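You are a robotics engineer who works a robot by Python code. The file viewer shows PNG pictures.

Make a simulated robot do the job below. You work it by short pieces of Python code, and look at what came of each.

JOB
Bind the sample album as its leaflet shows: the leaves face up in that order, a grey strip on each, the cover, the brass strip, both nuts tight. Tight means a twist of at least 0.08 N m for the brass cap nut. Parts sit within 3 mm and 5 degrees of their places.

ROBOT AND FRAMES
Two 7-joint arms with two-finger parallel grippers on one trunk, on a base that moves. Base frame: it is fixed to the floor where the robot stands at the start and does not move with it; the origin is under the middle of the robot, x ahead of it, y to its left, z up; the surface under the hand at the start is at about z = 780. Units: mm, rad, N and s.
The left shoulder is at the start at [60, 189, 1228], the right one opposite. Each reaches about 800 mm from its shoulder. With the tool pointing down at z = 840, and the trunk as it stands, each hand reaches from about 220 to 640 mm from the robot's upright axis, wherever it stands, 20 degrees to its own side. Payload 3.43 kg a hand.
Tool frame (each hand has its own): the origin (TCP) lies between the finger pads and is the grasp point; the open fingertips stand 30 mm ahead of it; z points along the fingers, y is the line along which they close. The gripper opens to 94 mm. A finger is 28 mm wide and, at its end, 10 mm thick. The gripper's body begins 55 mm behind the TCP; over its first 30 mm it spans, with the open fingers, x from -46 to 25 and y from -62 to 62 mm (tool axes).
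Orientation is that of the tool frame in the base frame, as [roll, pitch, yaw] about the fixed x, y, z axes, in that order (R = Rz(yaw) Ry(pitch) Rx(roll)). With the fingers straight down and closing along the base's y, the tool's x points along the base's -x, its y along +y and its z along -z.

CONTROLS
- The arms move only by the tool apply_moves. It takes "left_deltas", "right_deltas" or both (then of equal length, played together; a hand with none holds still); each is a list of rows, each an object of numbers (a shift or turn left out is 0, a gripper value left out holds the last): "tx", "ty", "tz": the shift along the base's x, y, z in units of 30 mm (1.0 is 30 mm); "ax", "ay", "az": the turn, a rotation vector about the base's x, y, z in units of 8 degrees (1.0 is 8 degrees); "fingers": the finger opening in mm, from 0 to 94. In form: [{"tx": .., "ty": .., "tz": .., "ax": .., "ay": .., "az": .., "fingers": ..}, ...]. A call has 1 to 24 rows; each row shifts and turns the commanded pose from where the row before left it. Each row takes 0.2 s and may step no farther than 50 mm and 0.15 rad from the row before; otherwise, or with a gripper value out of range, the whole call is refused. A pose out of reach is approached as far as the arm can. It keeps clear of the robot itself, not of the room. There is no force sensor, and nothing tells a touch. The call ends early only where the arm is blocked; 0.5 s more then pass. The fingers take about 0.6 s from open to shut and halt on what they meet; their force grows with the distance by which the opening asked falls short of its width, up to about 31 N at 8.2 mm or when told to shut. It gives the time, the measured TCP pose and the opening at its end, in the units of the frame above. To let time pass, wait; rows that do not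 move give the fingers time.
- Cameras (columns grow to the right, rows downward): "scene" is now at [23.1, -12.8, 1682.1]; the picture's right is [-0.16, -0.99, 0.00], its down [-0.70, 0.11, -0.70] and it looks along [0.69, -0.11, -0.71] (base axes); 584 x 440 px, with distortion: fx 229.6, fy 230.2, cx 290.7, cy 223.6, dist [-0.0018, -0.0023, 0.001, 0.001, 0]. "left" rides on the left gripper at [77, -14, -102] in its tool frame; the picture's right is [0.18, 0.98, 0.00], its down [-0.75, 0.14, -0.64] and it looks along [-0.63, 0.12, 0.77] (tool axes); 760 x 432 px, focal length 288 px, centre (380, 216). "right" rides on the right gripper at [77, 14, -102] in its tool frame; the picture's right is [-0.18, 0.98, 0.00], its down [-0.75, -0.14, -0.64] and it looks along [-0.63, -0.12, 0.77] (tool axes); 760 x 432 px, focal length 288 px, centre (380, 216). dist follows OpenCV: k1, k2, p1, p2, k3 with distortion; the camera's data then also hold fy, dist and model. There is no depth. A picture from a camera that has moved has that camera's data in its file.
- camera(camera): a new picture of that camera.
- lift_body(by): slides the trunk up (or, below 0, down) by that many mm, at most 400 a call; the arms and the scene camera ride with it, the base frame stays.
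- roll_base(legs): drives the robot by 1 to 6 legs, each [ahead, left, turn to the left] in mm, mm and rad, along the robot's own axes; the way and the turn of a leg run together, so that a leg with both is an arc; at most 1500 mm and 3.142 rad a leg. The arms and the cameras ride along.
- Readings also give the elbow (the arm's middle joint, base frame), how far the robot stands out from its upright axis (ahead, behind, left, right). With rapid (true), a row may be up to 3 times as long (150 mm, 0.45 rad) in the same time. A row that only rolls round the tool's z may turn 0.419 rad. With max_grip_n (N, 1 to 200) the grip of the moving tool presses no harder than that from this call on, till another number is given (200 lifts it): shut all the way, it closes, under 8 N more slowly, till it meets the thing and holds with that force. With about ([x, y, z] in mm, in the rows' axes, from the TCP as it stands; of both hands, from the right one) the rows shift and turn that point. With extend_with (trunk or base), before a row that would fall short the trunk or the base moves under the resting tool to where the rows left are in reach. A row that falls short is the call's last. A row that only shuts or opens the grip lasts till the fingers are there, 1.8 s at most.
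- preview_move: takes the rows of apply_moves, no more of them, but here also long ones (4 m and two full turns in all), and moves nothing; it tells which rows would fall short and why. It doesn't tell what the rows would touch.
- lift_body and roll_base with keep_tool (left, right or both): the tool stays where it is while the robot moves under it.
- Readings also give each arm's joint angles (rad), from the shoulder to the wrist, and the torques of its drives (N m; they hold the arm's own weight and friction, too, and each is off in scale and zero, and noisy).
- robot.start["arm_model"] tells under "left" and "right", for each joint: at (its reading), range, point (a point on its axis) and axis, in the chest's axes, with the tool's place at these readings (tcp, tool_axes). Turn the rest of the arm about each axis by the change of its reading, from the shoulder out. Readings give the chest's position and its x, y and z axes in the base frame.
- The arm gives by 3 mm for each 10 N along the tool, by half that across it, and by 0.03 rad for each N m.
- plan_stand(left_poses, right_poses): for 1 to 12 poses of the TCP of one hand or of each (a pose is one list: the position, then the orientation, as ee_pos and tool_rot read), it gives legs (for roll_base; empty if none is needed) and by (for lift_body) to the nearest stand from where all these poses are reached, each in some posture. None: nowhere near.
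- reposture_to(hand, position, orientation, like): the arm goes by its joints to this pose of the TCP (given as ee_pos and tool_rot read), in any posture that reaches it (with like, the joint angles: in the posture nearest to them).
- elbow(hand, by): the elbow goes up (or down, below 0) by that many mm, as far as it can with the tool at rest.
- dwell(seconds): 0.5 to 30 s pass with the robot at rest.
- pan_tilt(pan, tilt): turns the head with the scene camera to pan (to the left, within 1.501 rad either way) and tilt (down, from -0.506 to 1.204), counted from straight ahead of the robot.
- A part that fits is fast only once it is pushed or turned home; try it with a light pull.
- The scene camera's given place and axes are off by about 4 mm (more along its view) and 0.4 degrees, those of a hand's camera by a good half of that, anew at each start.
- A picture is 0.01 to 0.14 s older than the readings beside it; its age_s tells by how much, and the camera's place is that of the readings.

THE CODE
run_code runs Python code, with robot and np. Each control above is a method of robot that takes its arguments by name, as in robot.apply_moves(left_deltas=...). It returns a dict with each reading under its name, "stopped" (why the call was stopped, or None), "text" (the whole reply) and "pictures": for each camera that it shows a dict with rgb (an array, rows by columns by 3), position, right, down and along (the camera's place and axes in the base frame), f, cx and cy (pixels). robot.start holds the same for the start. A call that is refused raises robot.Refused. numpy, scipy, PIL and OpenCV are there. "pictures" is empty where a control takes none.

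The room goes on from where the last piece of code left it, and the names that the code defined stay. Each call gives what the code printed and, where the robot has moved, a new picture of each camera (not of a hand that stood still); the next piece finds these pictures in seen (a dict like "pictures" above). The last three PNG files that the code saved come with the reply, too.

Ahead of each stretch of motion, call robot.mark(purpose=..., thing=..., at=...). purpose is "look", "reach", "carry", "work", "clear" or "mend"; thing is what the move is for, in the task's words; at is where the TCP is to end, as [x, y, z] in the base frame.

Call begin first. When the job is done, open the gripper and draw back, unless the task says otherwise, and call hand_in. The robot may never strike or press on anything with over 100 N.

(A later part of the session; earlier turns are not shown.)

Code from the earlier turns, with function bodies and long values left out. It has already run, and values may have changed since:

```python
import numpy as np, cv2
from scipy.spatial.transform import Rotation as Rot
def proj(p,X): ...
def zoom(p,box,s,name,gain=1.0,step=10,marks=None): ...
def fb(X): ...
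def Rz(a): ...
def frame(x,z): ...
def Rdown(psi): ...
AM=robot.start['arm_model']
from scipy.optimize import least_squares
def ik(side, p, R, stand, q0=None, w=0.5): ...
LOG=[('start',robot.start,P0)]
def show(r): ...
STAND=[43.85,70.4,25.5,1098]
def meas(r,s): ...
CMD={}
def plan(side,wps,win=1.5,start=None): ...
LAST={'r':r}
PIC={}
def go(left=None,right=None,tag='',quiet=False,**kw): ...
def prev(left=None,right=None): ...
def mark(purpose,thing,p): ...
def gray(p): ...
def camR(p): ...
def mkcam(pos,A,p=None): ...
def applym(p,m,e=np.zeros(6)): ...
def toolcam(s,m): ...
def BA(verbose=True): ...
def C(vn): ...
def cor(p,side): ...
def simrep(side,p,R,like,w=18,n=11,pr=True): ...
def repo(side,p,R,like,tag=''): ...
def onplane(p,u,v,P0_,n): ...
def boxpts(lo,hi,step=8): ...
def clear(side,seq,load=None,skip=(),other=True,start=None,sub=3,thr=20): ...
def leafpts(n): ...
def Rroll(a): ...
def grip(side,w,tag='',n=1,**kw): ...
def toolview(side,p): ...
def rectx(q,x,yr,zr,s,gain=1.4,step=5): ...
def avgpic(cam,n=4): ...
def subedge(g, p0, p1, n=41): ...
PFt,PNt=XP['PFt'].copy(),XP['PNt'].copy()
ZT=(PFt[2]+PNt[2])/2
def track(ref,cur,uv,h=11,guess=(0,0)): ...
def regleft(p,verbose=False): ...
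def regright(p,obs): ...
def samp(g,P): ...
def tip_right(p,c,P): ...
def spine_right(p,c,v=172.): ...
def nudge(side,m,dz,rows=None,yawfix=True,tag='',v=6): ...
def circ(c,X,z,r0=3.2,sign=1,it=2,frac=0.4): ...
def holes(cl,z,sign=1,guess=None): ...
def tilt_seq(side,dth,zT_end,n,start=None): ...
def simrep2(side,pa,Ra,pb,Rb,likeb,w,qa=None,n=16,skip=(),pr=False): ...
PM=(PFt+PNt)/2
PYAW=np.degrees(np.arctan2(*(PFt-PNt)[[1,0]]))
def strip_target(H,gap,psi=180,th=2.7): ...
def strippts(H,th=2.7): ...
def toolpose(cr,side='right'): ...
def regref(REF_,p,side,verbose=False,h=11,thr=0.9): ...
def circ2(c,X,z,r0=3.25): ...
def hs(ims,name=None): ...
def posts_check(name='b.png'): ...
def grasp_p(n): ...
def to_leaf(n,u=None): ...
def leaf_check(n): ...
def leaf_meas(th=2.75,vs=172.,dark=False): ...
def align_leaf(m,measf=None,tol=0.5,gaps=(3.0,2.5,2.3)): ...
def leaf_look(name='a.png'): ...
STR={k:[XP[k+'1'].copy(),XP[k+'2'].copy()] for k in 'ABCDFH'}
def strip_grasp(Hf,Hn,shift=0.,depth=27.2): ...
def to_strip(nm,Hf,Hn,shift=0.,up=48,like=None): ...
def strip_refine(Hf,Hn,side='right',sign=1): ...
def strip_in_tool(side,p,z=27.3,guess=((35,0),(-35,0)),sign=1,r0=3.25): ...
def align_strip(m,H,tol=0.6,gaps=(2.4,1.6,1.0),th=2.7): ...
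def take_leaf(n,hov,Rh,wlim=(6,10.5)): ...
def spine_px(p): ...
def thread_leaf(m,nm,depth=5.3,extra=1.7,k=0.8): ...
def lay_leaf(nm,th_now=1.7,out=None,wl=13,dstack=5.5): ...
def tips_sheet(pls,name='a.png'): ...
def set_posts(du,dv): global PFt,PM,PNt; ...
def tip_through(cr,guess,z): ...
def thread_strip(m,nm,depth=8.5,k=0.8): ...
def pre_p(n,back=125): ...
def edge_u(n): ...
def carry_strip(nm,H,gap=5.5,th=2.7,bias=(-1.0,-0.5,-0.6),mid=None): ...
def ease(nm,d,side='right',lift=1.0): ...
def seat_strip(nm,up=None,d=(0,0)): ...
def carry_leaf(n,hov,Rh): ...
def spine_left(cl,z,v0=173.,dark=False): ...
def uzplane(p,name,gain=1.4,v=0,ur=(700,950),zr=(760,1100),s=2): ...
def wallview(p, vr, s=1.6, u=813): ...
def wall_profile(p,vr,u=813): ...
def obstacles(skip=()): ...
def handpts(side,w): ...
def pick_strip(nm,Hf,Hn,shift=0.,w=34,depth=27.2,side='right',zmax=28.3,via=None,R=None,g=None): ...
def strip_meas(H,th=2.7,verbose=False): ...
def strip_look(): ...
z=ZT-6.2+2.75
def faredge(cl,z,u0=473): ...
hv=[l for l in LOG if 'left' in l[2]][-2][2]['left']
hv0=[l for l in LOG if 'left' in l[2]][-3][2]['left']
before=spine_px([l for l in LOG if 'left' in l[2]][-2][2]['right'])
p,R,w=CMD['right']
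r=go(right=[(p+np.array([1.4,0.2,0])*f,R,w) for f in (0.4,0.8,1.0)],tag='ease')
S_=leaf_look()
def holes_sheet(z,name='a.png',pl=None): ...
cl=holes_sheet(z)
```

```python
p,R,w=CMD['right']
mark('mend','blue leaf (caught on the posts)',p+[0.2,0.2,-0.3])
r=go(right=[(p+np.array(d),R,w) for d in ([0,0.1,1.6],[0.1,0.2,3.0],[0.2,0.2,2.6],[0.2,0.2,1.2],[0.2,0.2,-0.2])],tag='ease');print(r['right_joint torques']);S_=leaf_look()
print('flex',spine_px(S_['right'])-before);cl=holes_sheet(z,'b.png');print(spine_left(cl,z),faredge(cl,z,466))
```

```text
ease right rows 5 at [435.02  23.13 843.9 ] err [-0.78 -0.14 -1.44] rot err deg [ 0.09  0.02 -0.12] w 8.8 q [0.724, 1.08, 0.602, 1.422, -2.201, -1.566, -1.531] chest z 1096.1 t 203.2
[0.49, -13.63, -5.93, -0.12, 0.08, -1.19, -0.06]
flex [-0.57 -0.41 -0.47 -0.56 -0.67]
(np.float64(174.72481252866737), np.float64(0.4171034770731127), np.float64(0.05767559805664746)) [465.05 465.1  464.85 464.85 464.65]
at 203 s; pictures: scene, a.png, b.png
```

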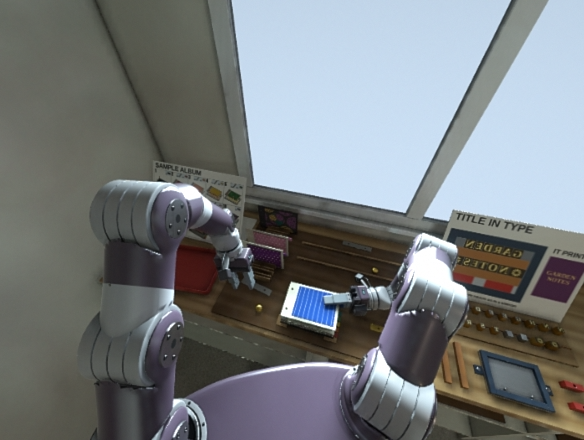

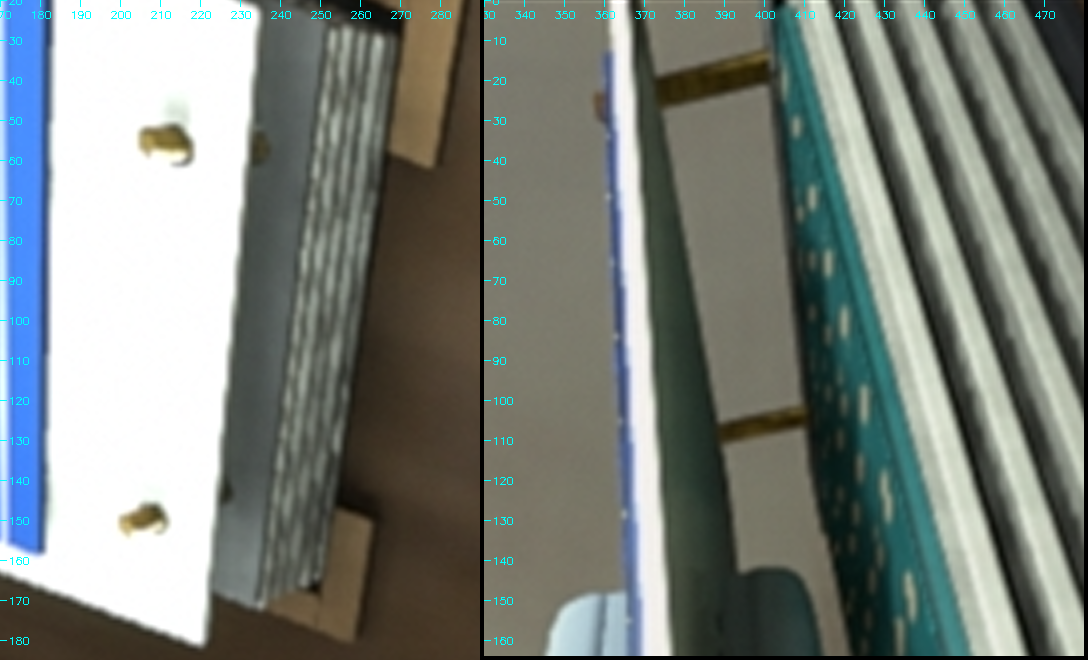

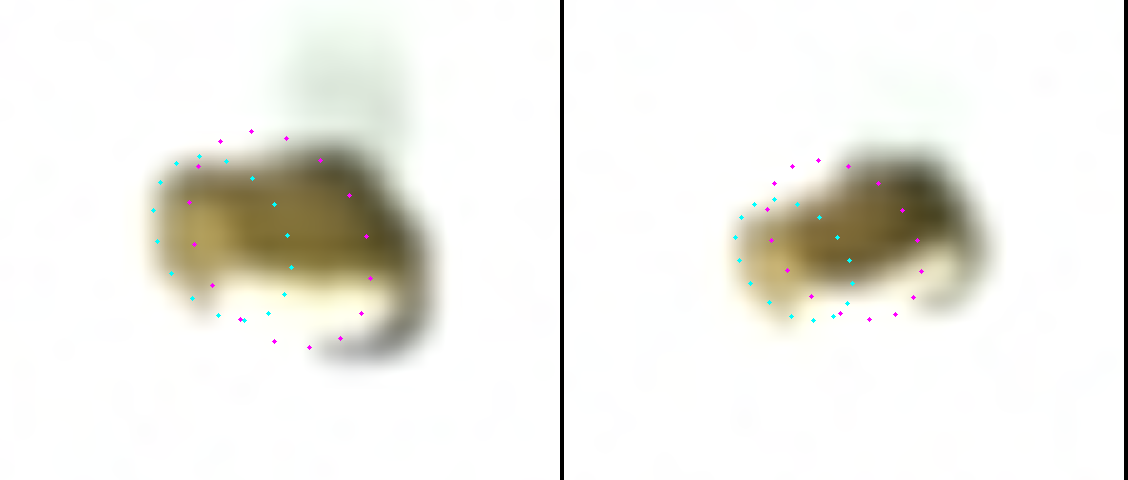

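```python
lay_leaf('blue leaf')
```

```text
lower right rows 5 at [434.98  25.77 845.3 ] err [-0.82  0.35 -1.8 ] rot err deg [ 0.14  0.11 -0.16] w 18.9 q [0.712, 0.981, 0.614, 1.496, -2.196, -1.445, -1.475] chest z 1096.1 t 204.6
[-0.07, -12.78, -6.56, -0.75, 0.01, -1.13, -0.05] 9.522864257989525 19.0
clear 10 {('hand', 'stack'): (4.2, 0), ('hand', 'type'): (9.0, 3)}
out right rows 10 at [439.65 -71.6  882.1 ] err [-0.35  0.4   0.1 ] rot err deg [ 0.13 -0.04 -0.13] w 34.1 q [0.829, 0.567, 0.559, 1.721, -2.552, -1.077, -1.026] chest z 1096.1 t 207.3
at 207 s; pictures: scene, right, a.png
```

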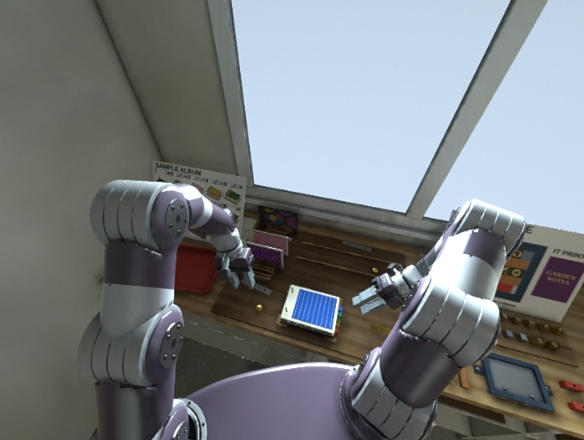

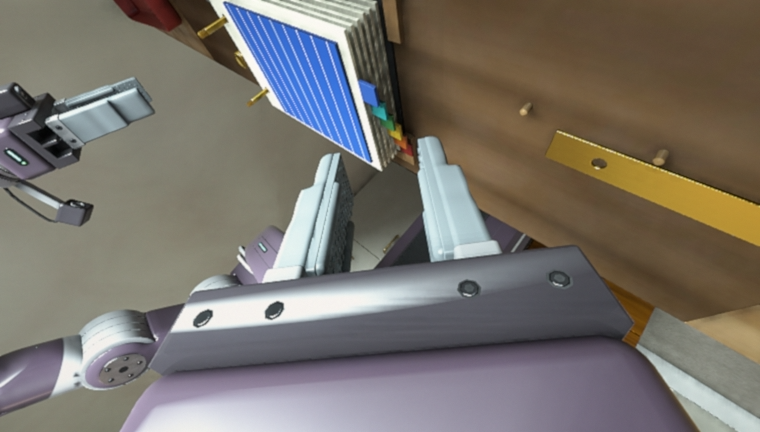

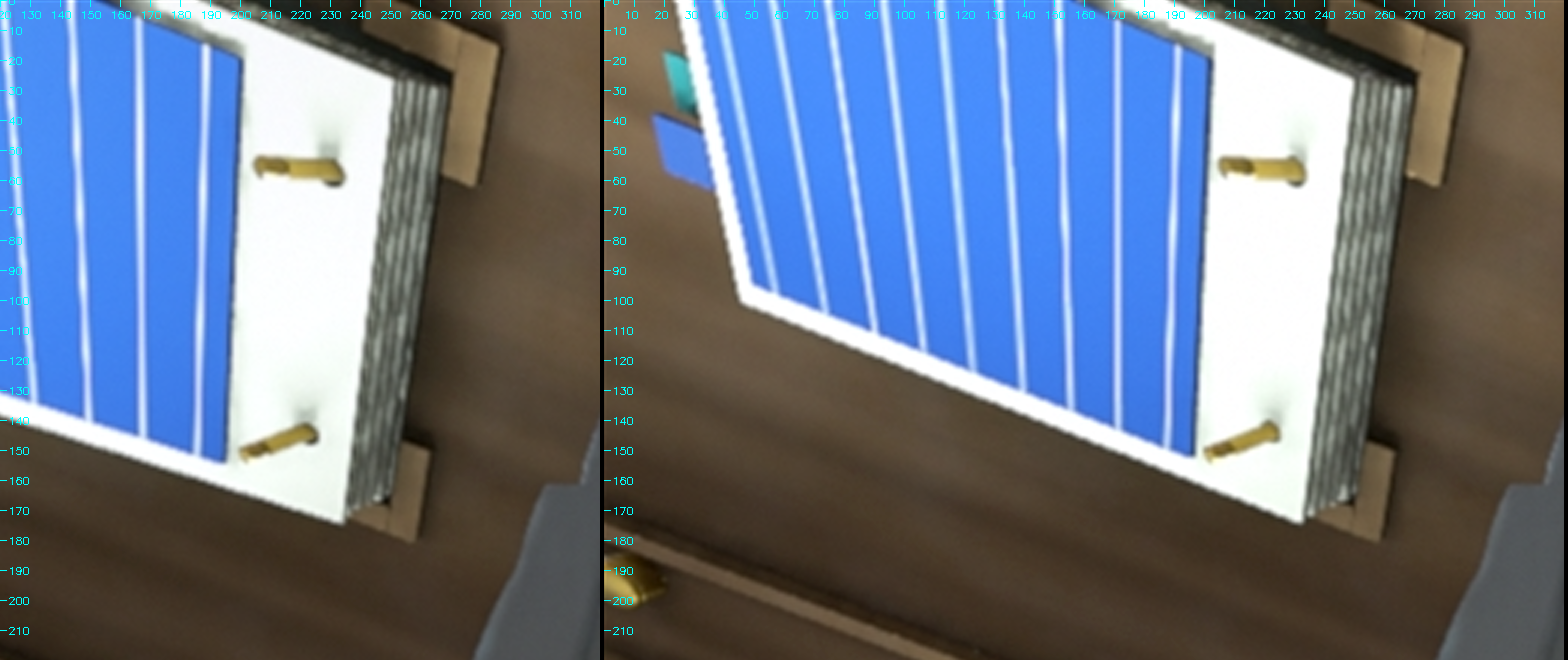

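```python
print(STR['F'],[ (j['range']) for j in robot.start['arm_model']['right']['joints']] if 'joints' in robot.start['arm_model']['right'] else robot.start['arm_model']['right'].keys())
Hf,Hn=[np.array(h,float) for h in STR['F']]
g,R=strip_grasp(Hf,Hn,14,26.5);print(g,R)
for pp in (g-R[:,2]*48, g-R[:,2]*60+[-30,25,0]):
    q1,o=simrep2('right',*CMD['right'][:2],pp,R,[0.2,0.6,0.35,1.4,0,0.45,0],34)
```

```text
[array([ 565.15, -207.18,  793.32]), array([ 634.62, -208.05,  801.87])] dict_keys(['at', 'range', 'point', 'axis', 'slides', 'tcp', 'tool_axes'])
[ 582.75 -207.4   822.19] [[-0.99  0.01  0.12]
 [ 0.01  1.   -0.  ]
 [-0.12  0.   -0.99]]
q0 [ 0.83  0.58  0.55  1.71 -2.56 -1.08 -1.02] 0.0 q1 [ 0.78  0.52  0.49  1.61  0.1   0.41 -0.41] 0.0 len 390.0 box [ 440.   -242.35  868.44] [647.72 -68.24 882.  ]
clear 15 {('hand', 'board'): (43.1, 2), ('hand', 'rails'): (27.6, 3), ('hand', 'leafletR'): (0.0, 5), ('hand', 'type'): (26.6, 12), ('hand', 'nutR'): (25.2, 4)}
q0 [ 0.83  0.58  0.55  1.71 -2.56 -1.08 -1.02] 0.0 q1 [ 0.75  0.39  0.53  1.76  0.1   0.34 -0.38] 0.0 len 369.0 box [ 440.   -215.74  875.56] [629.73 -65.85 884.5 ]
clear 15 {('hand', 'rails'): (35.1, 4), ('hand', 'leafletR'): (5.9, 7), ('hand', 'nutR'): (33.1, 4)}
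at 207 s; pictures: none, as the robot has not moved
```

```python
print(np.array(AM['right']['range']))
print({k:v for k,v in obstacles().items() if k in('leafletR','type','nutR','rails')})
STAND[3]=LAST['r']['chest position'][2]
g2,R2=strip_grasp(Hn,Hf,-14,26.5)
for like in ([0.8,0.55,0.55,1.7,-2.8,-0.5,-0.5],[0.4,0.9,1.0,1.7,-2.5,-0.6,-0.5],[1.0,0.3,0.0,1.7,-2.8,-0.5,-0.5]):
    print('F',ik('right',g2,R2,STAND,np.array(like),0.1),'posts',ik('right',[395,160,878],Rdown(180),STAND,np.array(like),0.1))
s=plan('right',[(g2-R2[:,2]*48,R2,34,35),(g2,R2,34,15)]);prev(right=s)
for pp in ([520,-150,885],[530,-170,890],[510,-170,885]):
    q1,o=simrep2('right',*CMD['right'][:2],np.array(pp,float),R,[0.7,0.4,0.5,1.7,0,0.45,-0.4],34)
```

```text
[[-2.25  2.25]
 [-0.31  2.71]
 [-0.45  1.66]
 [ 0.03  2.57]
 [-2.86  2.86]
 [-2.01  0.96]
 [-3.    3.  ]]
{'rails': ([598, -225, 780], [745, 190, 802]), 'leafletR': ([590, -800, 780], [780, -278, 1080]), 'type': ([460, -600, 780], [590, -285, 825]), 'nutR': ([615, -130, 780], [645, -100, 806])}
F (array([ 0.8 ,  1.01, -0.21,  2.  , -2.81, -0.23, -0.66]), np.float64(7.6142819869993446)) posts (array([-0.34,  0.73, -0.21,  2.39, -2.81, -0.21,  0.46]), np.float64(15.30509385280917))
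F (array([ 0.8 ,  1.01, -0.21,  2.  , -2.81, -0.23, -0.66]), np.float64(7.614282021149494)) posts (array([-0.34,  0.73, -0.21,  2.39, -2.81, -0.21,  0.46]), np.float64(15.305093869347882))
F (array([ 0.8 ,  1.01, -0.21,  2.  , -2.81, -0.23, -0.66]), np.float64(7.614281972798785)) posts (array([-0.34,  0.73, -0.21,  2.39, -2.81, -0.21,  0.46]), np.float64(15.305093851498507))
12 rows: right hand would fall short: row 8 (row 8: joint 3, 5 at its end (1 is at the shoulder); short by 11.0 mm and 0.052 rad; another posture of the arm reaches the last pose; with extend_with the robot looks for a place from which the rows are in reach)
q0 [ 0.83  0.58  0.55  1.71 -2.56 -1.08 -1.02] 0.0 q1 [ 0.68  0.29  0.59  1.87  0.09  0.28 -0.31] 0.0 len 343.0 box [ 440.   -180.88  878.24] [614.61 -60.78 887.58]
clear 15 {('hand', 'rails'): (39.2, 4), ('hand', 'leafletR'): (31.5, 7), ('hand', 'nutR'): (38.6, 5)}
q0 [ 0.83  0.58  0.55  1.71 -2.56 -1.08 -1.02] 0.0 q1 [ 0.73  0.31  0.56  1.82  0.1   0.33 -0.36] 0.0 len 361.0 box [ 440.   -203.45  877.53] [621.57 -64.87 890.25]
clear 15 {('hand', 'rails'): (38.9, 4), ('hand', 'leafletR'): (16.1, 7), ('hand', 'nutR'): (37.9, 5)}
q0 [ 0.83  0.58  0.55  1.71 -2.56 -1.08 -1.02] 0.0 q1 [ 0.74  0.27  0.6   1.88  0.12  0.28 -0.4 ] 0.0 len 356.0 box [ 440.   -200.49  878.65] [610.13 -63.23 887.89]
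clear 15 {('hand', 'rails'): (40.1, 4), ('hand', 'leafletR'): (24.0, 6), ('hand', 'nutR'): (39.7, 5)}
at 207 s; pictures: scene
```

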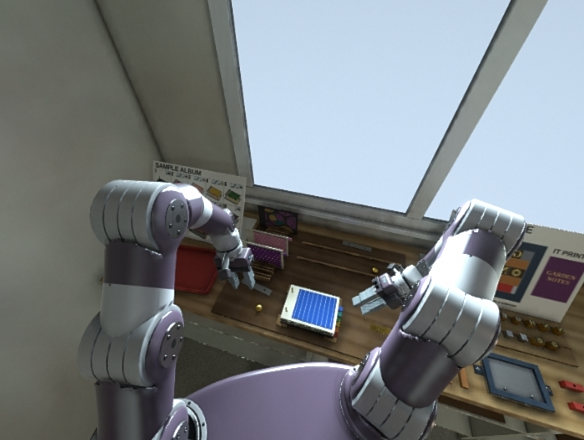

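```python
pp=np.array([522,-150,885.])
q1,o=simrep2('right',*CMD['right'][:2],pp,R,[0.7,0.3,0.55,1.85,0.1,0.3,-0.3],34)
mark('reach','grey strip 6',pp);repo('right',pp,R,q1,'pre strip 6')
HD=strip_refine(Hf,Hn)
```

```text
q0 [ 0.83  0.58  0.55  1.71 -2.56 -1.08 -1.02] 0.0 q1 [ 0.67  0.3   0.57  1.87  0.09  0.28 -0.3 ] 0.0 len 343.0 box [ 440.   -180.89  878.16] [615.64 -60.82 887.45]
clear 15 {('hand', 'rails'): (39.0, 4), ('hand', 'leafletR'): (30.9, 7), ('hand', 'nutR'): (38.2, 5)}
pre strip 6 right at [ 522.11 -149.71  885.7 ] err [0.11 0.29 0.7 ] rot err [ 0.09 -0.09  0.02] q [0.675, 0.307, 0.553, 1.89, 0.106, 0.272, -0.319] chest 1097.1 t 210.4
hole [ 565.82 -208.55  793.32] [ 0.67 -1.37  0.  ] 3.52 0.07 31
hole [ 638.33 -200.42  801.87] [3.71 7.63 0.  ] 4.96 0.22 35
spacing 73.46044628355898
at 210 s; pictures: scene, right, b.png
```

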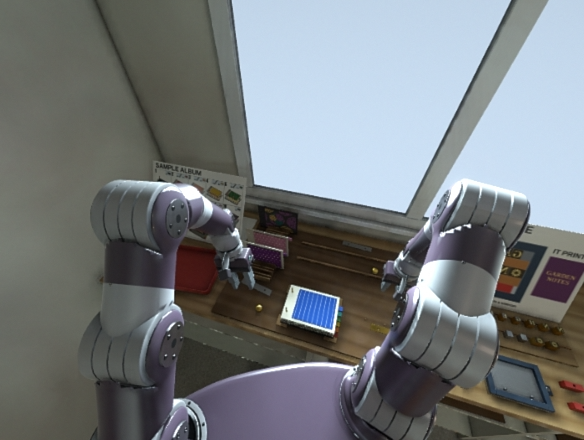

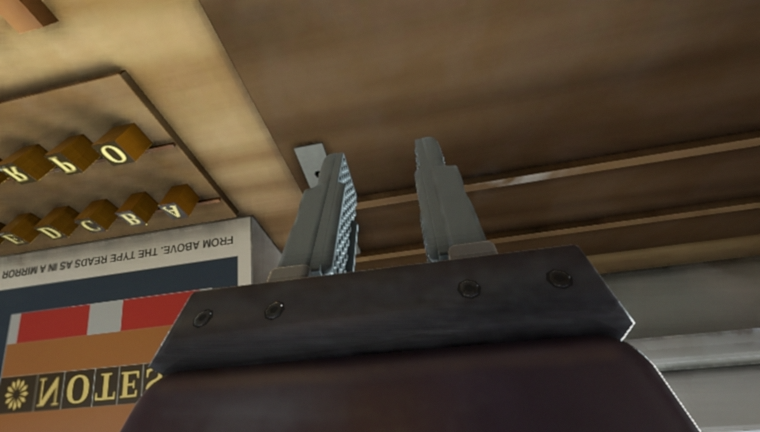

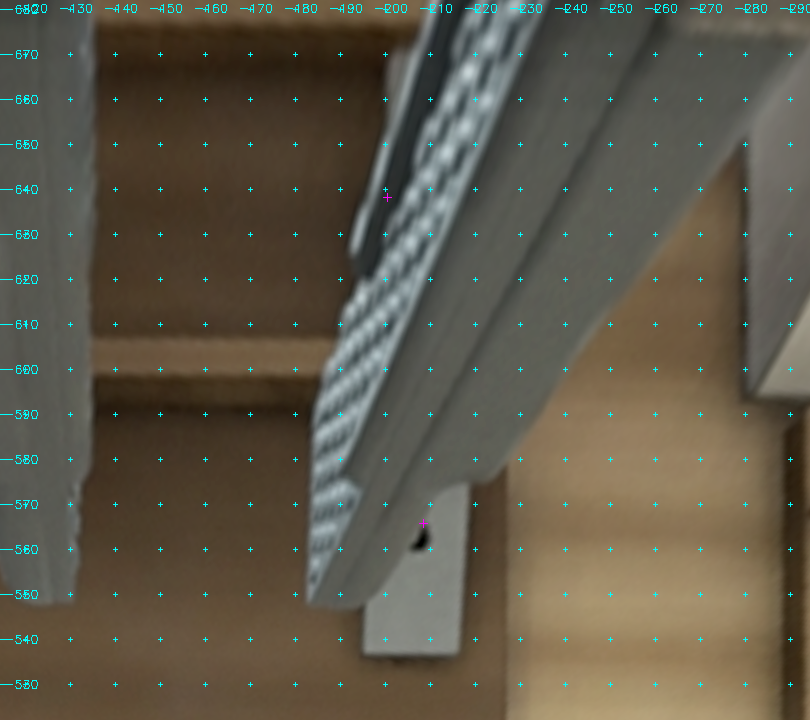

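```python
Hf=np.array([565.8,-208.4,793.3]);Hn=np.array([635.3,-209.2,801.9])
g,R=strip_grasp(Hf,Hn,13,26.8)
HS=pick_strip('grey strip 6',Hf,Hn,shift=13,w=34,depth=26.8,via=[(g-R[:,2]*32,R,34,30)])
```

```text
clear 8 {}
8 rows: every row is in reach
down right rows 8 at [ 583.38 -208.23  822.2 ] err [-0.98  0.38 -0.4 ] rot err deg [-0.03  0.06 -0.06] w 34.1 q [0.782, 0.646, 0.51, 1.548, 0.124, 0.325, -0.44] chest z 1097.1 t 212.3
[-0.08, -14.27, -9.45, -3.15, -0.01, -0.07, 0.05]
[ 20.98   1.42  24.86 -49.02   1.82  24.86] [(3.31, 0.03, 48), (3.36, 0.06, 48)]
close right rows 1 at [ 583.18 -209.44  821.5 ] err [-1.18 -0.83 -1.1 ] rot err deg [0.15 0.35 0.02] w 21.5 q [0.784, 0.651, 0.506, 1.543, 0.122, 0.332, -0.44] chest z 1097.1 t 213.3
[ 12.65  -1.62  34.47 -57.34  -0.54  34.47] [(3.21, 0.04, 48), (3.12, 0.1, 48)]
at 213 s; pictures: scene, right, b.png
```

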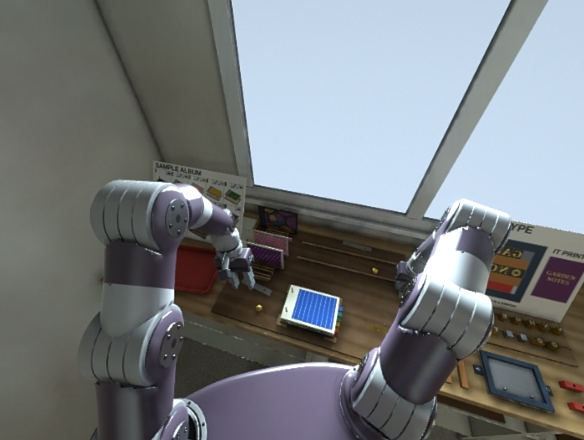

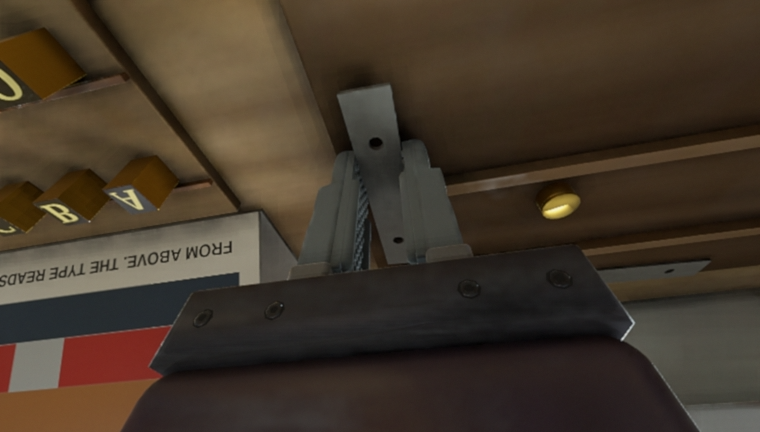

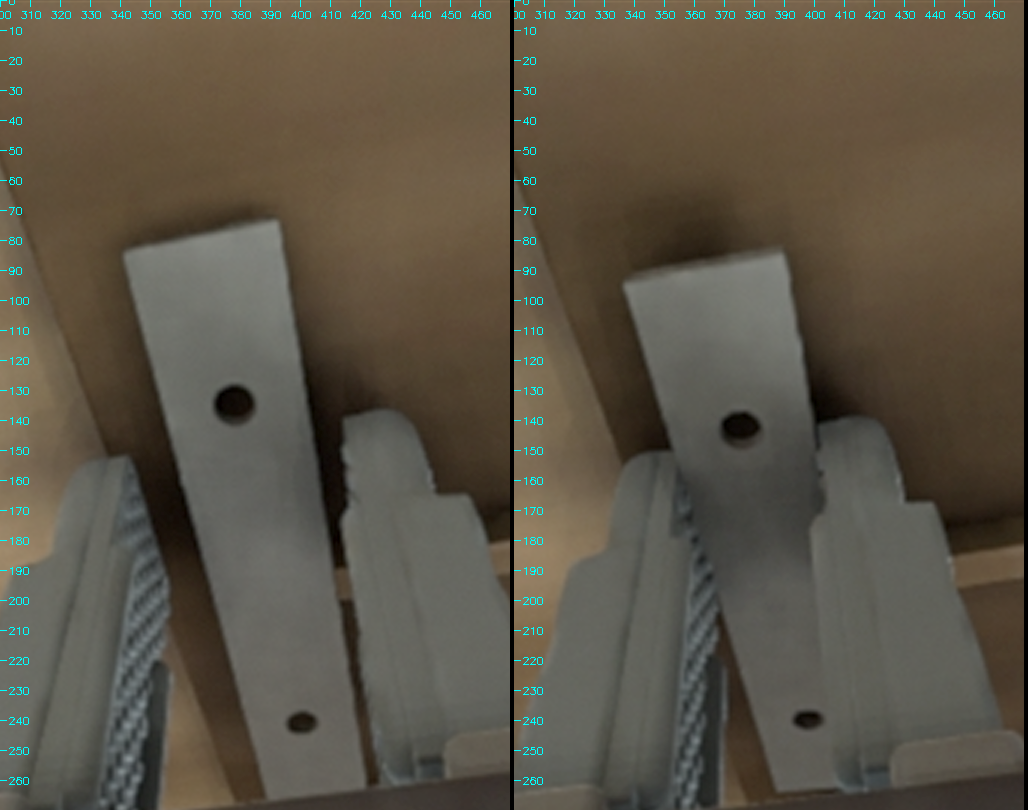

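```python
pa=[l for l in LOG if 'right' in l[2]][-2][2]['right'];pb=PIC['right']
hs([zoom(p_,(330,65,410,160),9,None,gain=1.5) for p_ in (pa,pb)],'a.png')
hs([zoom(p_,(365,190,435,275),10,None,gain=1.5) for p_ in (pa,pb)],'b.png')
def edge_pts(p,a,b,n=8,half=3,sign=1):
    g=gray(p);a=np.array(a,float);b=np.array(b,float);d=(b-a)/np.linalg.norm(b-a);nn=np.array([-d[1],d[0]]);s=np.arange(-half,half+.01,0.1);out=[]
    for t in np.linspace(0.1,0.9,n):
        c=a+(b-a)*t;pr=np.mean([samp(g,c+d*k+np.outer(s,nn)) for k in (-1,0,1)],0);dd=np.abs(np.gradient(pr));w=np.clip(dd-0.5*dd.max(),0,None);out.append(c+nn*(w*s).sum()/w.sum())
    return np.array(out)
def strip_pnp(p,side,holes,edges,x0,W=22,Ln=120):
    tc=toolview(side,p)
    def pose(x): return Rot.from_rotvec(x[3:6]).as_matrix(),x[:3]
    def f(x):
        Q,t=pose(x);r=[(proj(tc,t+Q@[35*s,0,0])-h)/0.15 for s,h in zip((1,-1),holes)]
        for (A,B),pts in edges:
            a=proj(tc,t+Q@(np.array(A)*[Ln/2,W/2,0]));b=proj(tc,t+Q@(np.array(B)*[Ln/2,W/2,0]));d=(b-a)/np.linalg.norm(b-a);r.append(((pts-a)@[-d[1],d[0]])/0.4)
        r.append([x[3]/0.03])
        return np.concatenate(r)
    s=least_squares(f,x0,loss='soft_l1');Q,t=pose(s.x);print('centre',t,'rot deg',np.degrees(s.x[3:6]),'res',np.abs(s.fun).mean(),'holes',t+Q@[35,0,0],t+Q@[-35,0,0]);return Q,t
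tc=toolview('right',pa)
for p_,HH,E in ((pa,[[20.98,1.42,24.86],[-49.02,1.82,24.86]],[((341,84),(392,74)),((341,84),(384,255)),((392,74),(421,255))]),(pb,HS,[((337,94),(390,85)),((337,94),(353,148)),((390,85),(400,138)),((370,210),(384,255))])):
    holes=[proj(tc,h) for h in HH];print(holes)
    ed=[(((1,1,0),(1,-1,0)),edge_pts(p_,*E[0])),(((1,-1,0),(-1,-1,0)),edge_pts(p_,*E[1])),(((1,1,0),(-1,1,0)),edge_pts(p_,*E[2]))]
    if len(E)>3: ed.append((((1,-1,0),(-1,-1,0)),edge_pts(p_,*E[3])))
    print(proj(tc,[40,11,25]),proj(tc,[40,-11,25]))
    Q,t=strip_pnp(p_,'right',holes,ed,[-14,0,25,0,0,0])
```

```text
[array([377.99, 135.07]), array([400.47, 240.95])]
[391.9   88.19] [340.6  98.4]
centre [-14.62   1.56  25.77] rot deg [-0.15 -0.51 -0.33] res 0.36019050902798794 holes [20.38  1.36 26.08] [-49.62   1.76  25.46]
[array([375.32, 143.27]), array([397.92, 239.84])]
[391.9   88.19] [340.6  98.4]
centre [-15.87  -0.04  24.45] rot deg [-4.22  5.52 -0.03] res 0.4210871006839225 holes [18.97 -0.18 21.09] [-50.7    0.1   27.81]
at 213 s; pictures: a.png, b.png
```

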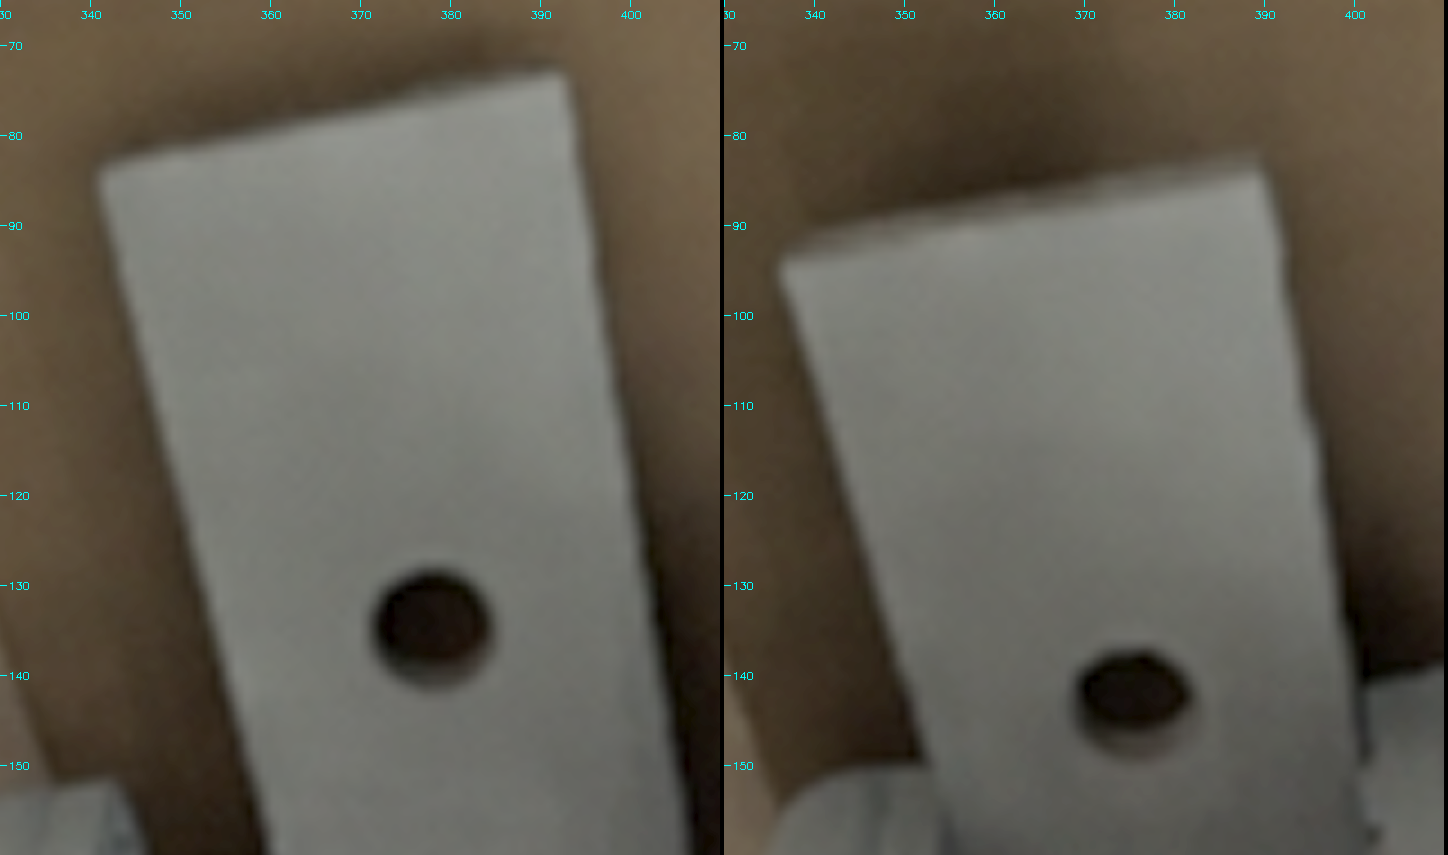

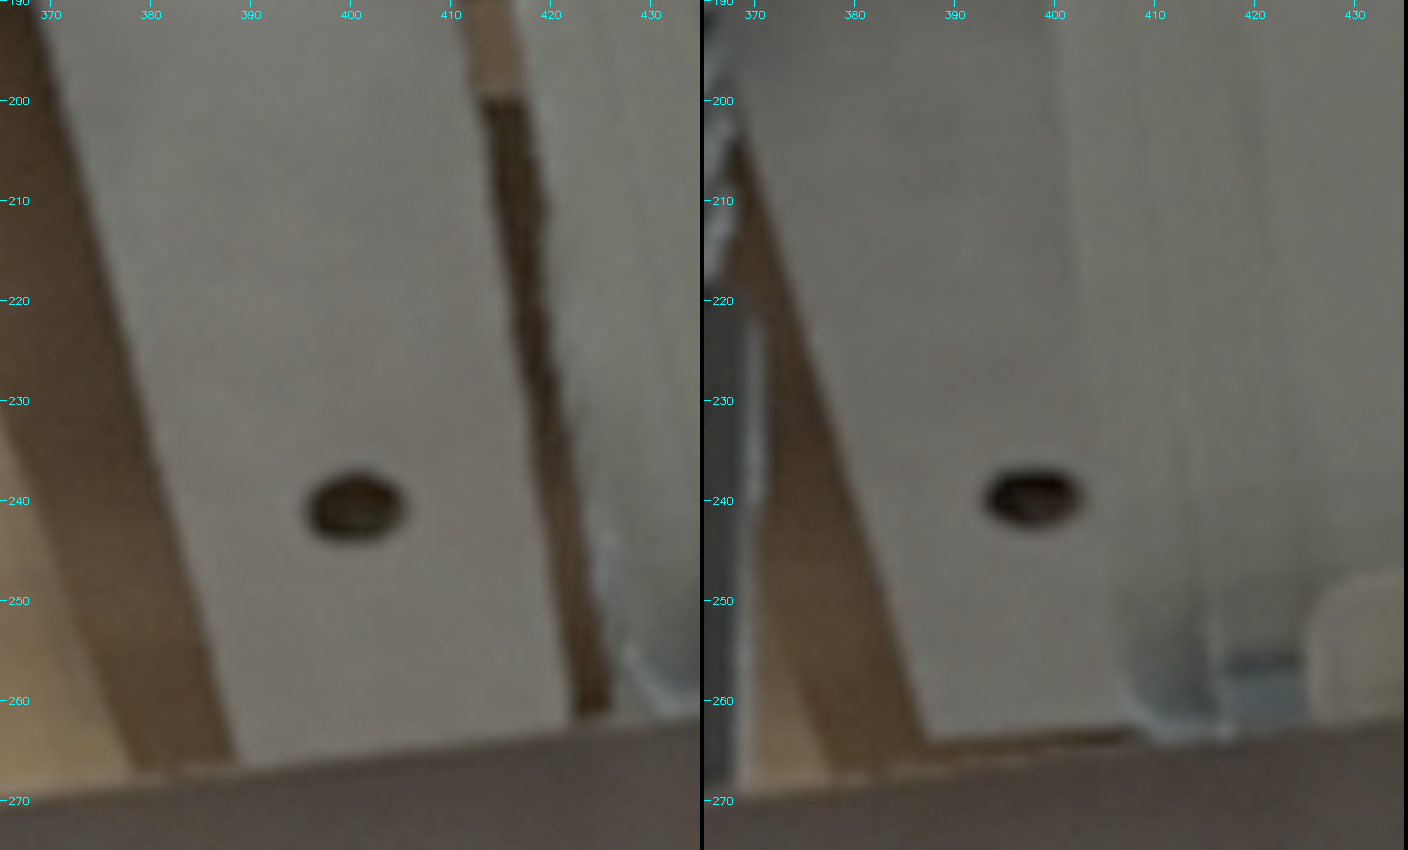

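```python
def strip_pnp(p,side,holes,edges,x0,W=22,Ln=120,prior=0.2):
    tc=toolview(side,p)
    def pose(x): return Rot.from_rotvec(x[3:6]).as_matrix(),x[:3]
    def f(x):
        Q,t=pose(x);r=[(proj(tc,t+Q@[35*s,0,0])-h)/0.2 for s,h in zip((1,-1),holes)]
        for (A,B),pts in edges:
            a=proj(tc,t+Q@(np.array(A)*[Ln/2,W/2,0]));b=proj(tc,t+Q@(np.array(B)*[Ln/2,W/2,0]));d=(b-a)/np.linalg.norm(b-a);r.append(((pts-a)@[-d[1],d[0]])/0.3)
        r.append([x[3]/prior])
        return np.concatenate(r)
    s=least_squares(f,x0,loss='soft_l1');Q,t=pose(s.x);print('centre',t,'rot deg',np.degrees(s.x[3:6]),'res',np.abs(s.fun).mean(),'holes',t+Q@[35,0,0],t+Q@[-35,0,0]);return Q,t
E=[((337,94.3),(390,85)),((337,94),(353,148)),((390,85),(400,138)),((370,210),(384,255)),((388,264.5),(405,263.3))]
ed=[(((1,1,0),(1,-1,0)),edge_pts(pb,*E[0],half=1.6)),(((1,-1,0),(-1,-1,0)),edge_pts(pb,*E[1])),(((1,1,0),(-1,1,0)),edge_pts(pb,*E[2])),(((1,-1,0),(-1,-1,0)),edge_pts(pb,*E[3])),(((-1,1,0),(-1,-1,0)),edge_pts(pb,*E[4],n=4,half=1.5))]
for W in (21.6,22):
    Q,t=strip_pnp(pb,'right',[np.array([375.4,143.1]),np.array([397.9,239.8])],ed,[-14,0,25,0,0,0],W=W)
E=[((341,84),(392,74)),((341,84),(384,255)),((392,74),(421,255))]
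ed0=[(((1,1,0),(1,-1,0)),edge_pts(pa,*E[0])),(((1,-1,0),(-1,-1,0)),edge_pts(pa,*E[1])),(((1,1,0),(-1,1,0)),edge_pts(pa,*E[2]))]
for W in (21.6,22): strip_pnp(pa,'right',[np.array([377.99, 135.07]), np.array([400.47, 240.95])],ed0,[-14,0,25,0,0,0],W=W)
```

```text
centre [-15.62   0.02  23.68] rot deg [-2.16  6.16  0.02] res 0.5379627489495789 holes [19.18 -0.04 19.92] [-50.42   0.08  27.44]
centre [-16.26  -0.08  24.93] rot deg [-2.98  5.45 -0.1 ] res 0.40571713844912677 holes [18.58 -0.22 21.61] [-51.1    0.07  28.25]
centre [-13.89   1.71  24.21] rot deg [ 0.27  0.82 -0.18] res 0.6696025673622261 holes [21.11  1.6  23.71] [-48.89   1.82  24.71]
centre [-14.54   1.58  25.58] rot deg [-0.49 -0.33 -0.3 ] res 0.40390810454864534 holes [20.46  1.4  25.79] [-49.54   1.76  25.38]
at 213 s; pictures: none, as the robot has not moved
```

```python
HS=np.array([[18.6,-0.2,21.6],[-51.1,0.07,28.25]])
def strip_target2(H,gap,psi=180,th=2.7):
    x=(H[0]-H[1])/np.linalg.norm(H[0]-H[1]);z=np.array([0,0,1.])-x*x[2];Q=frame(x,z)
    R=Rdown(psi+PYAW)@Q.T;c=H.mean(0)+Q[:,2]*th
    return np.array([PM[0],PM[1],ZT+gap])-R@c,R
pT,RT=strip_target2(HS,6.5);pT=pT+[-0.5,-0.8,-0.4];print(pT,RT,HS@RT.T+pT)
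p,R,w=CMD['right']
def sp(H,th=2.7):
    x=(H[0]-H[1])/70;z=np.array([0,0,1.])-x*x[2];Q=frame(x,z);return boxpts([-60,-11,0],[60,11,th],6)@Q.T+H.mean(0)
s=plan('right',[(p+[-3,0,24],R,0,12),([548,-160,880],Rz(25)@R,0,30,0.145),([490,-40,897],Rdown(95),0,38,0.145),([440,75,897],Rz(-28)@RT,0,38,0.145),(pT+[0,0,14],RT,0,30,0.145),(pT,RT,0,6)])
o=clear('right',s,sp(HS),thr=25);t=prev(right=s)
```

```text
[425.21 159.43 877.64] [[ 1.   -0.01 -0.09]
 [-0.01 -1.    0.  ]
 [-0.09  0.   -1.  ]] [[441.68 159.47 854.37]
 [371.66 159.82 854.37]]
clear 28 {('hand', 'board'): (7.0, 0), ('hand', 'bench'): (12.5, 0), ('hand', 'postF'): (3.7, 27), ('hand', 'stack'): (23.3, 27), ('hand', 'rails'): (0.0, 0), ('hand', 'leafletR'): (20.2, 0), ('load', 'board'): (11.4, 0), ('load', 'bench'): (16.9, 0), ('load', 'postF'): (5.7, 27), ('load', 'postN'): (5.7, 27), ('load', 'rails'): (0.0, 0)}
28 rows: every row is in reach
at 213 s; pictures: scene
```

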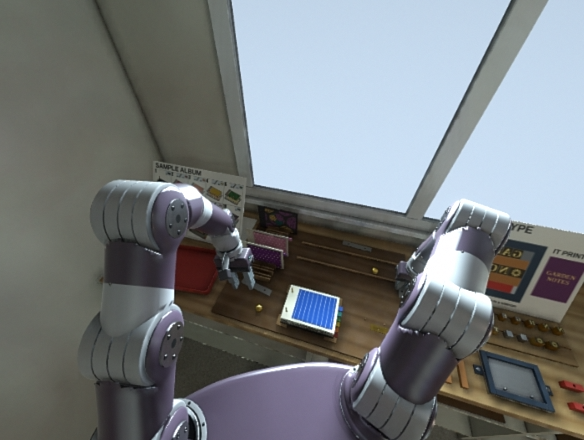

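```python
mark('carry','grey strip 6',pT);go(right=s,tag='strip hover')
m=strip_meas(HS,2.7,verbose=True)
pc=PIC['right'];hs([zoom(pc,(320,60,430,275),4,None,gain=1.2,marks=[proj(tc,h) for h in HS]),zoom(PIC['left'],(130,0,290,215),4,None)],'b.png')
```

```text
strip hover right rows 28 at [426.65 159.85 877.9 ] err [1.43 0.42 0.26] rot err deg [-0.13 -0.18  0.01] w 21.5 q [-0.281, 0.349, 0.606, 1.731, 0.122, 0.527, -2.513] chest z 1098.6 t 219.8
[322.  14.] [ 3.76 19.55] 0.982
[330.  70.] [-0.79  8.79] 0.911
[614. 177.] None 0
[566. 184.] [-0.84 -3.71] 0.228
[157. 258.] [ 8.29 -1.34] 0.987
[277. 198.] [5.92 6.77] 0.953
[226. 115.] [ 4.84 13.58] 0.985
[265. 128.] [ 4.53 12.11] 0.992
[124. 118.] [ 5.48 14.36] 0.973
reg 7 [2.06 1.34 0.57] [ 0.02 -0.04 -0.  ] 7.511805523329514
tip [-0.79  0.35] 2.34 0.05 25 right off [ 1.14 -0.16  1.19 -0.23] left off [1.21 0.29] 3.43 z 854.1 852.9 -> off [ 1.19 -0.03  1.19 -0.09] gap 5.22 yaw -0.05
at 220 s; pictures: scene, right, a.png, b.png
```

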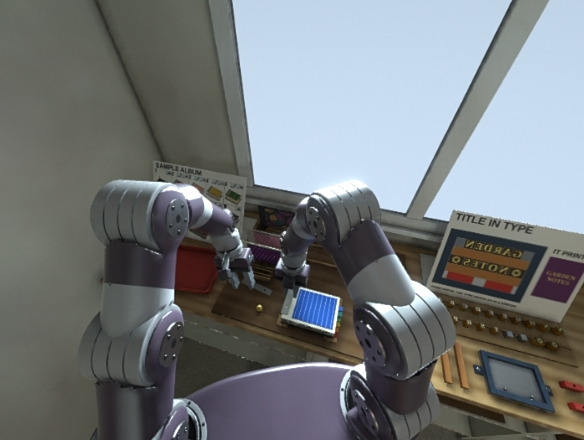

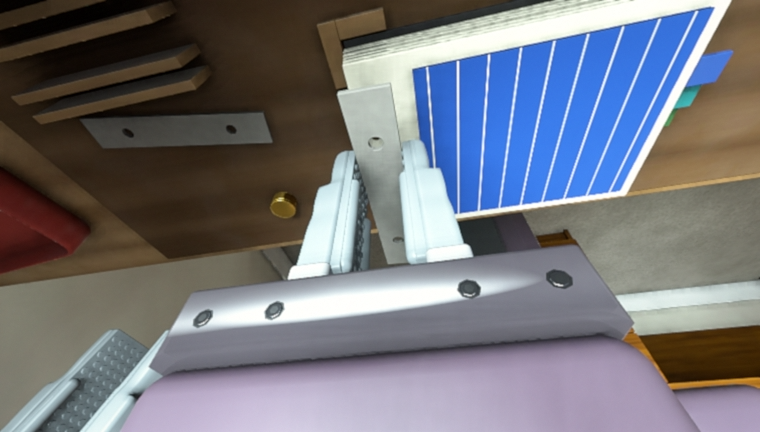

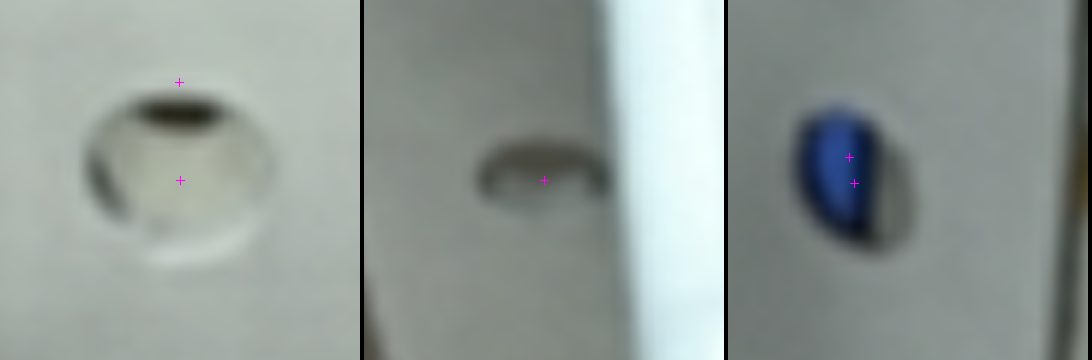

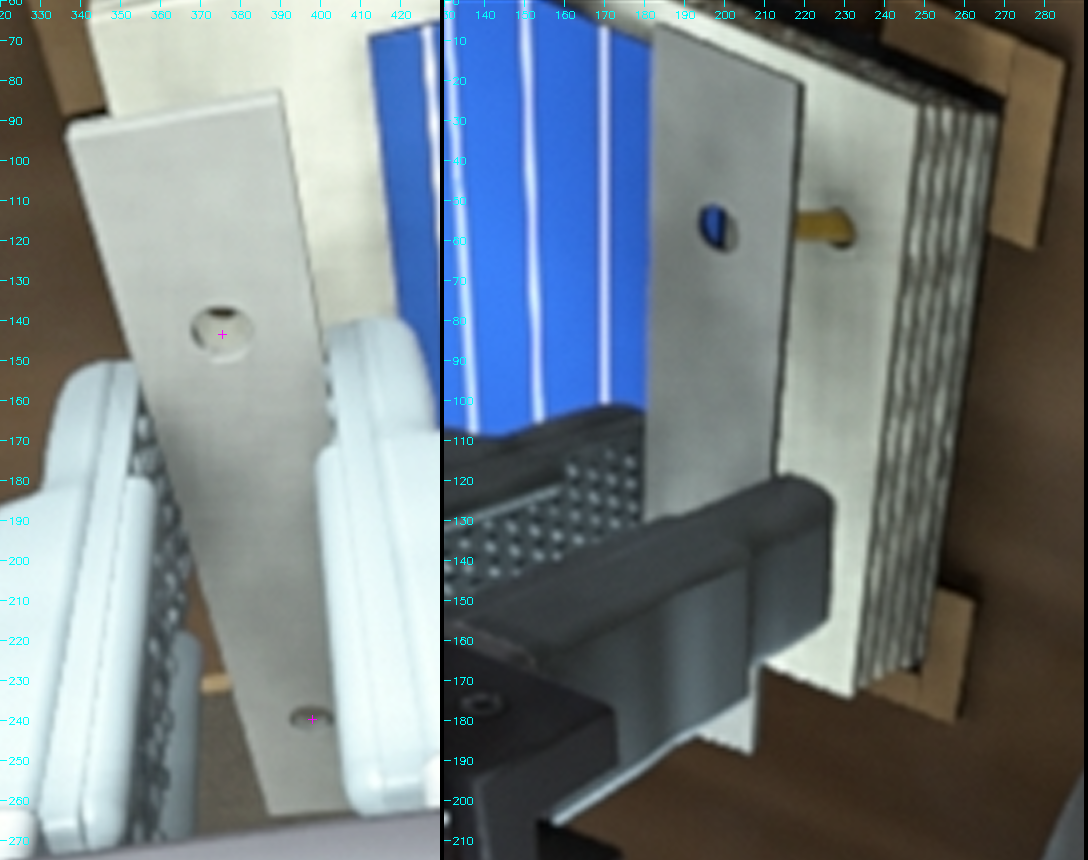

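```python
cl=regleft(PIC['left'])
for a,b in (((182.5,8),(181,120)),):
    e=edge_pts(PIC['left'],a,b,n=6,half=2.5);print(np.array([onplane(cl,x,y,[0,160.4-11,0],[0,1,0]) for x,y in e]))
for uv in ((218.3,21.3),(206.8,187.6)): print(onplane(cl,*uv,[0,171.3,0],[0,1,0]))
mark('carry','grey strip 6',CMD['right'][0]+[-0.9,0,-3])
m2=dict(m);m2['off']=m['off']*0.6
nudge('right',m2,2.2-m['gap'].min(),yawfix=False,v=2.5);m=strip_meas(HS,2.7)
```

```text
[[355.92 149.4  853.64]
 [365.85 149.4  853.58]
 [376.34 149.4  853.58]
 [387.42 149.4  853.94]
 [399.17 149.4  853.75]
 [411.63 149.4  853.82]]
[349.03 171.3  851.94]
[467.86 171.3  852.33]
 right rows 3 at [422.53 159.88 875.  ] err [-1.97  0.41  0.38] rot err deg [-0.   -0.12 -0.12] w 21.5 q [-0.284, 0.351, 0.613, 1.735, 0.124, 0.517, -2.513] chest z 1098.6 t 220.7
tip [-0.5  0.4] 0 0 0 right off [-1.76 -0.74 -1.7  -0.85] left off [-1.2 -0.4] 3.38 z 851.1 850.2 -> off [-1.47 -0.64 -1.47 -0.74] gap 2.38 yaw -0.08
at 221 s; pictures: scene, a.png
```

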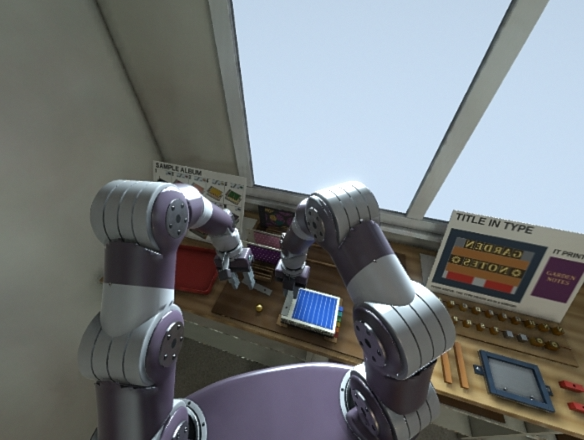

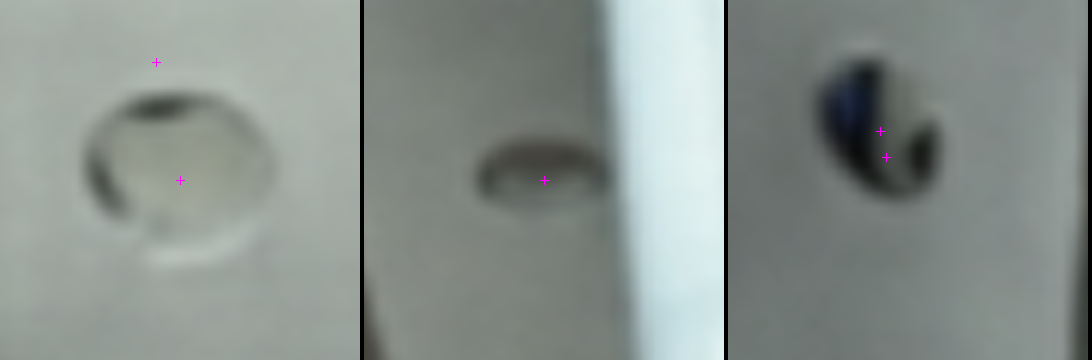

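```python
ok=thread_strip(m,'grey strip 6',k=0.75);print(ok)
```

```text
thread right rows 5 at [424.79 160.96 863.7 ] err [-0.81  0.97 -0.04] rot err deg [-0.   -0.12 -0.12] w 21.5 q [-0.284, 0.38, 0.623, 1.717, 0.129, 0.494, -2.519] chest z 1098.6 t 222.3
torque change [ 0.18 -1.41 -0.09  0.38 -0.04  0.    0.08] sank 11.36 of 10.88
True
at 222 s; pictures: scene, right, a.png
```

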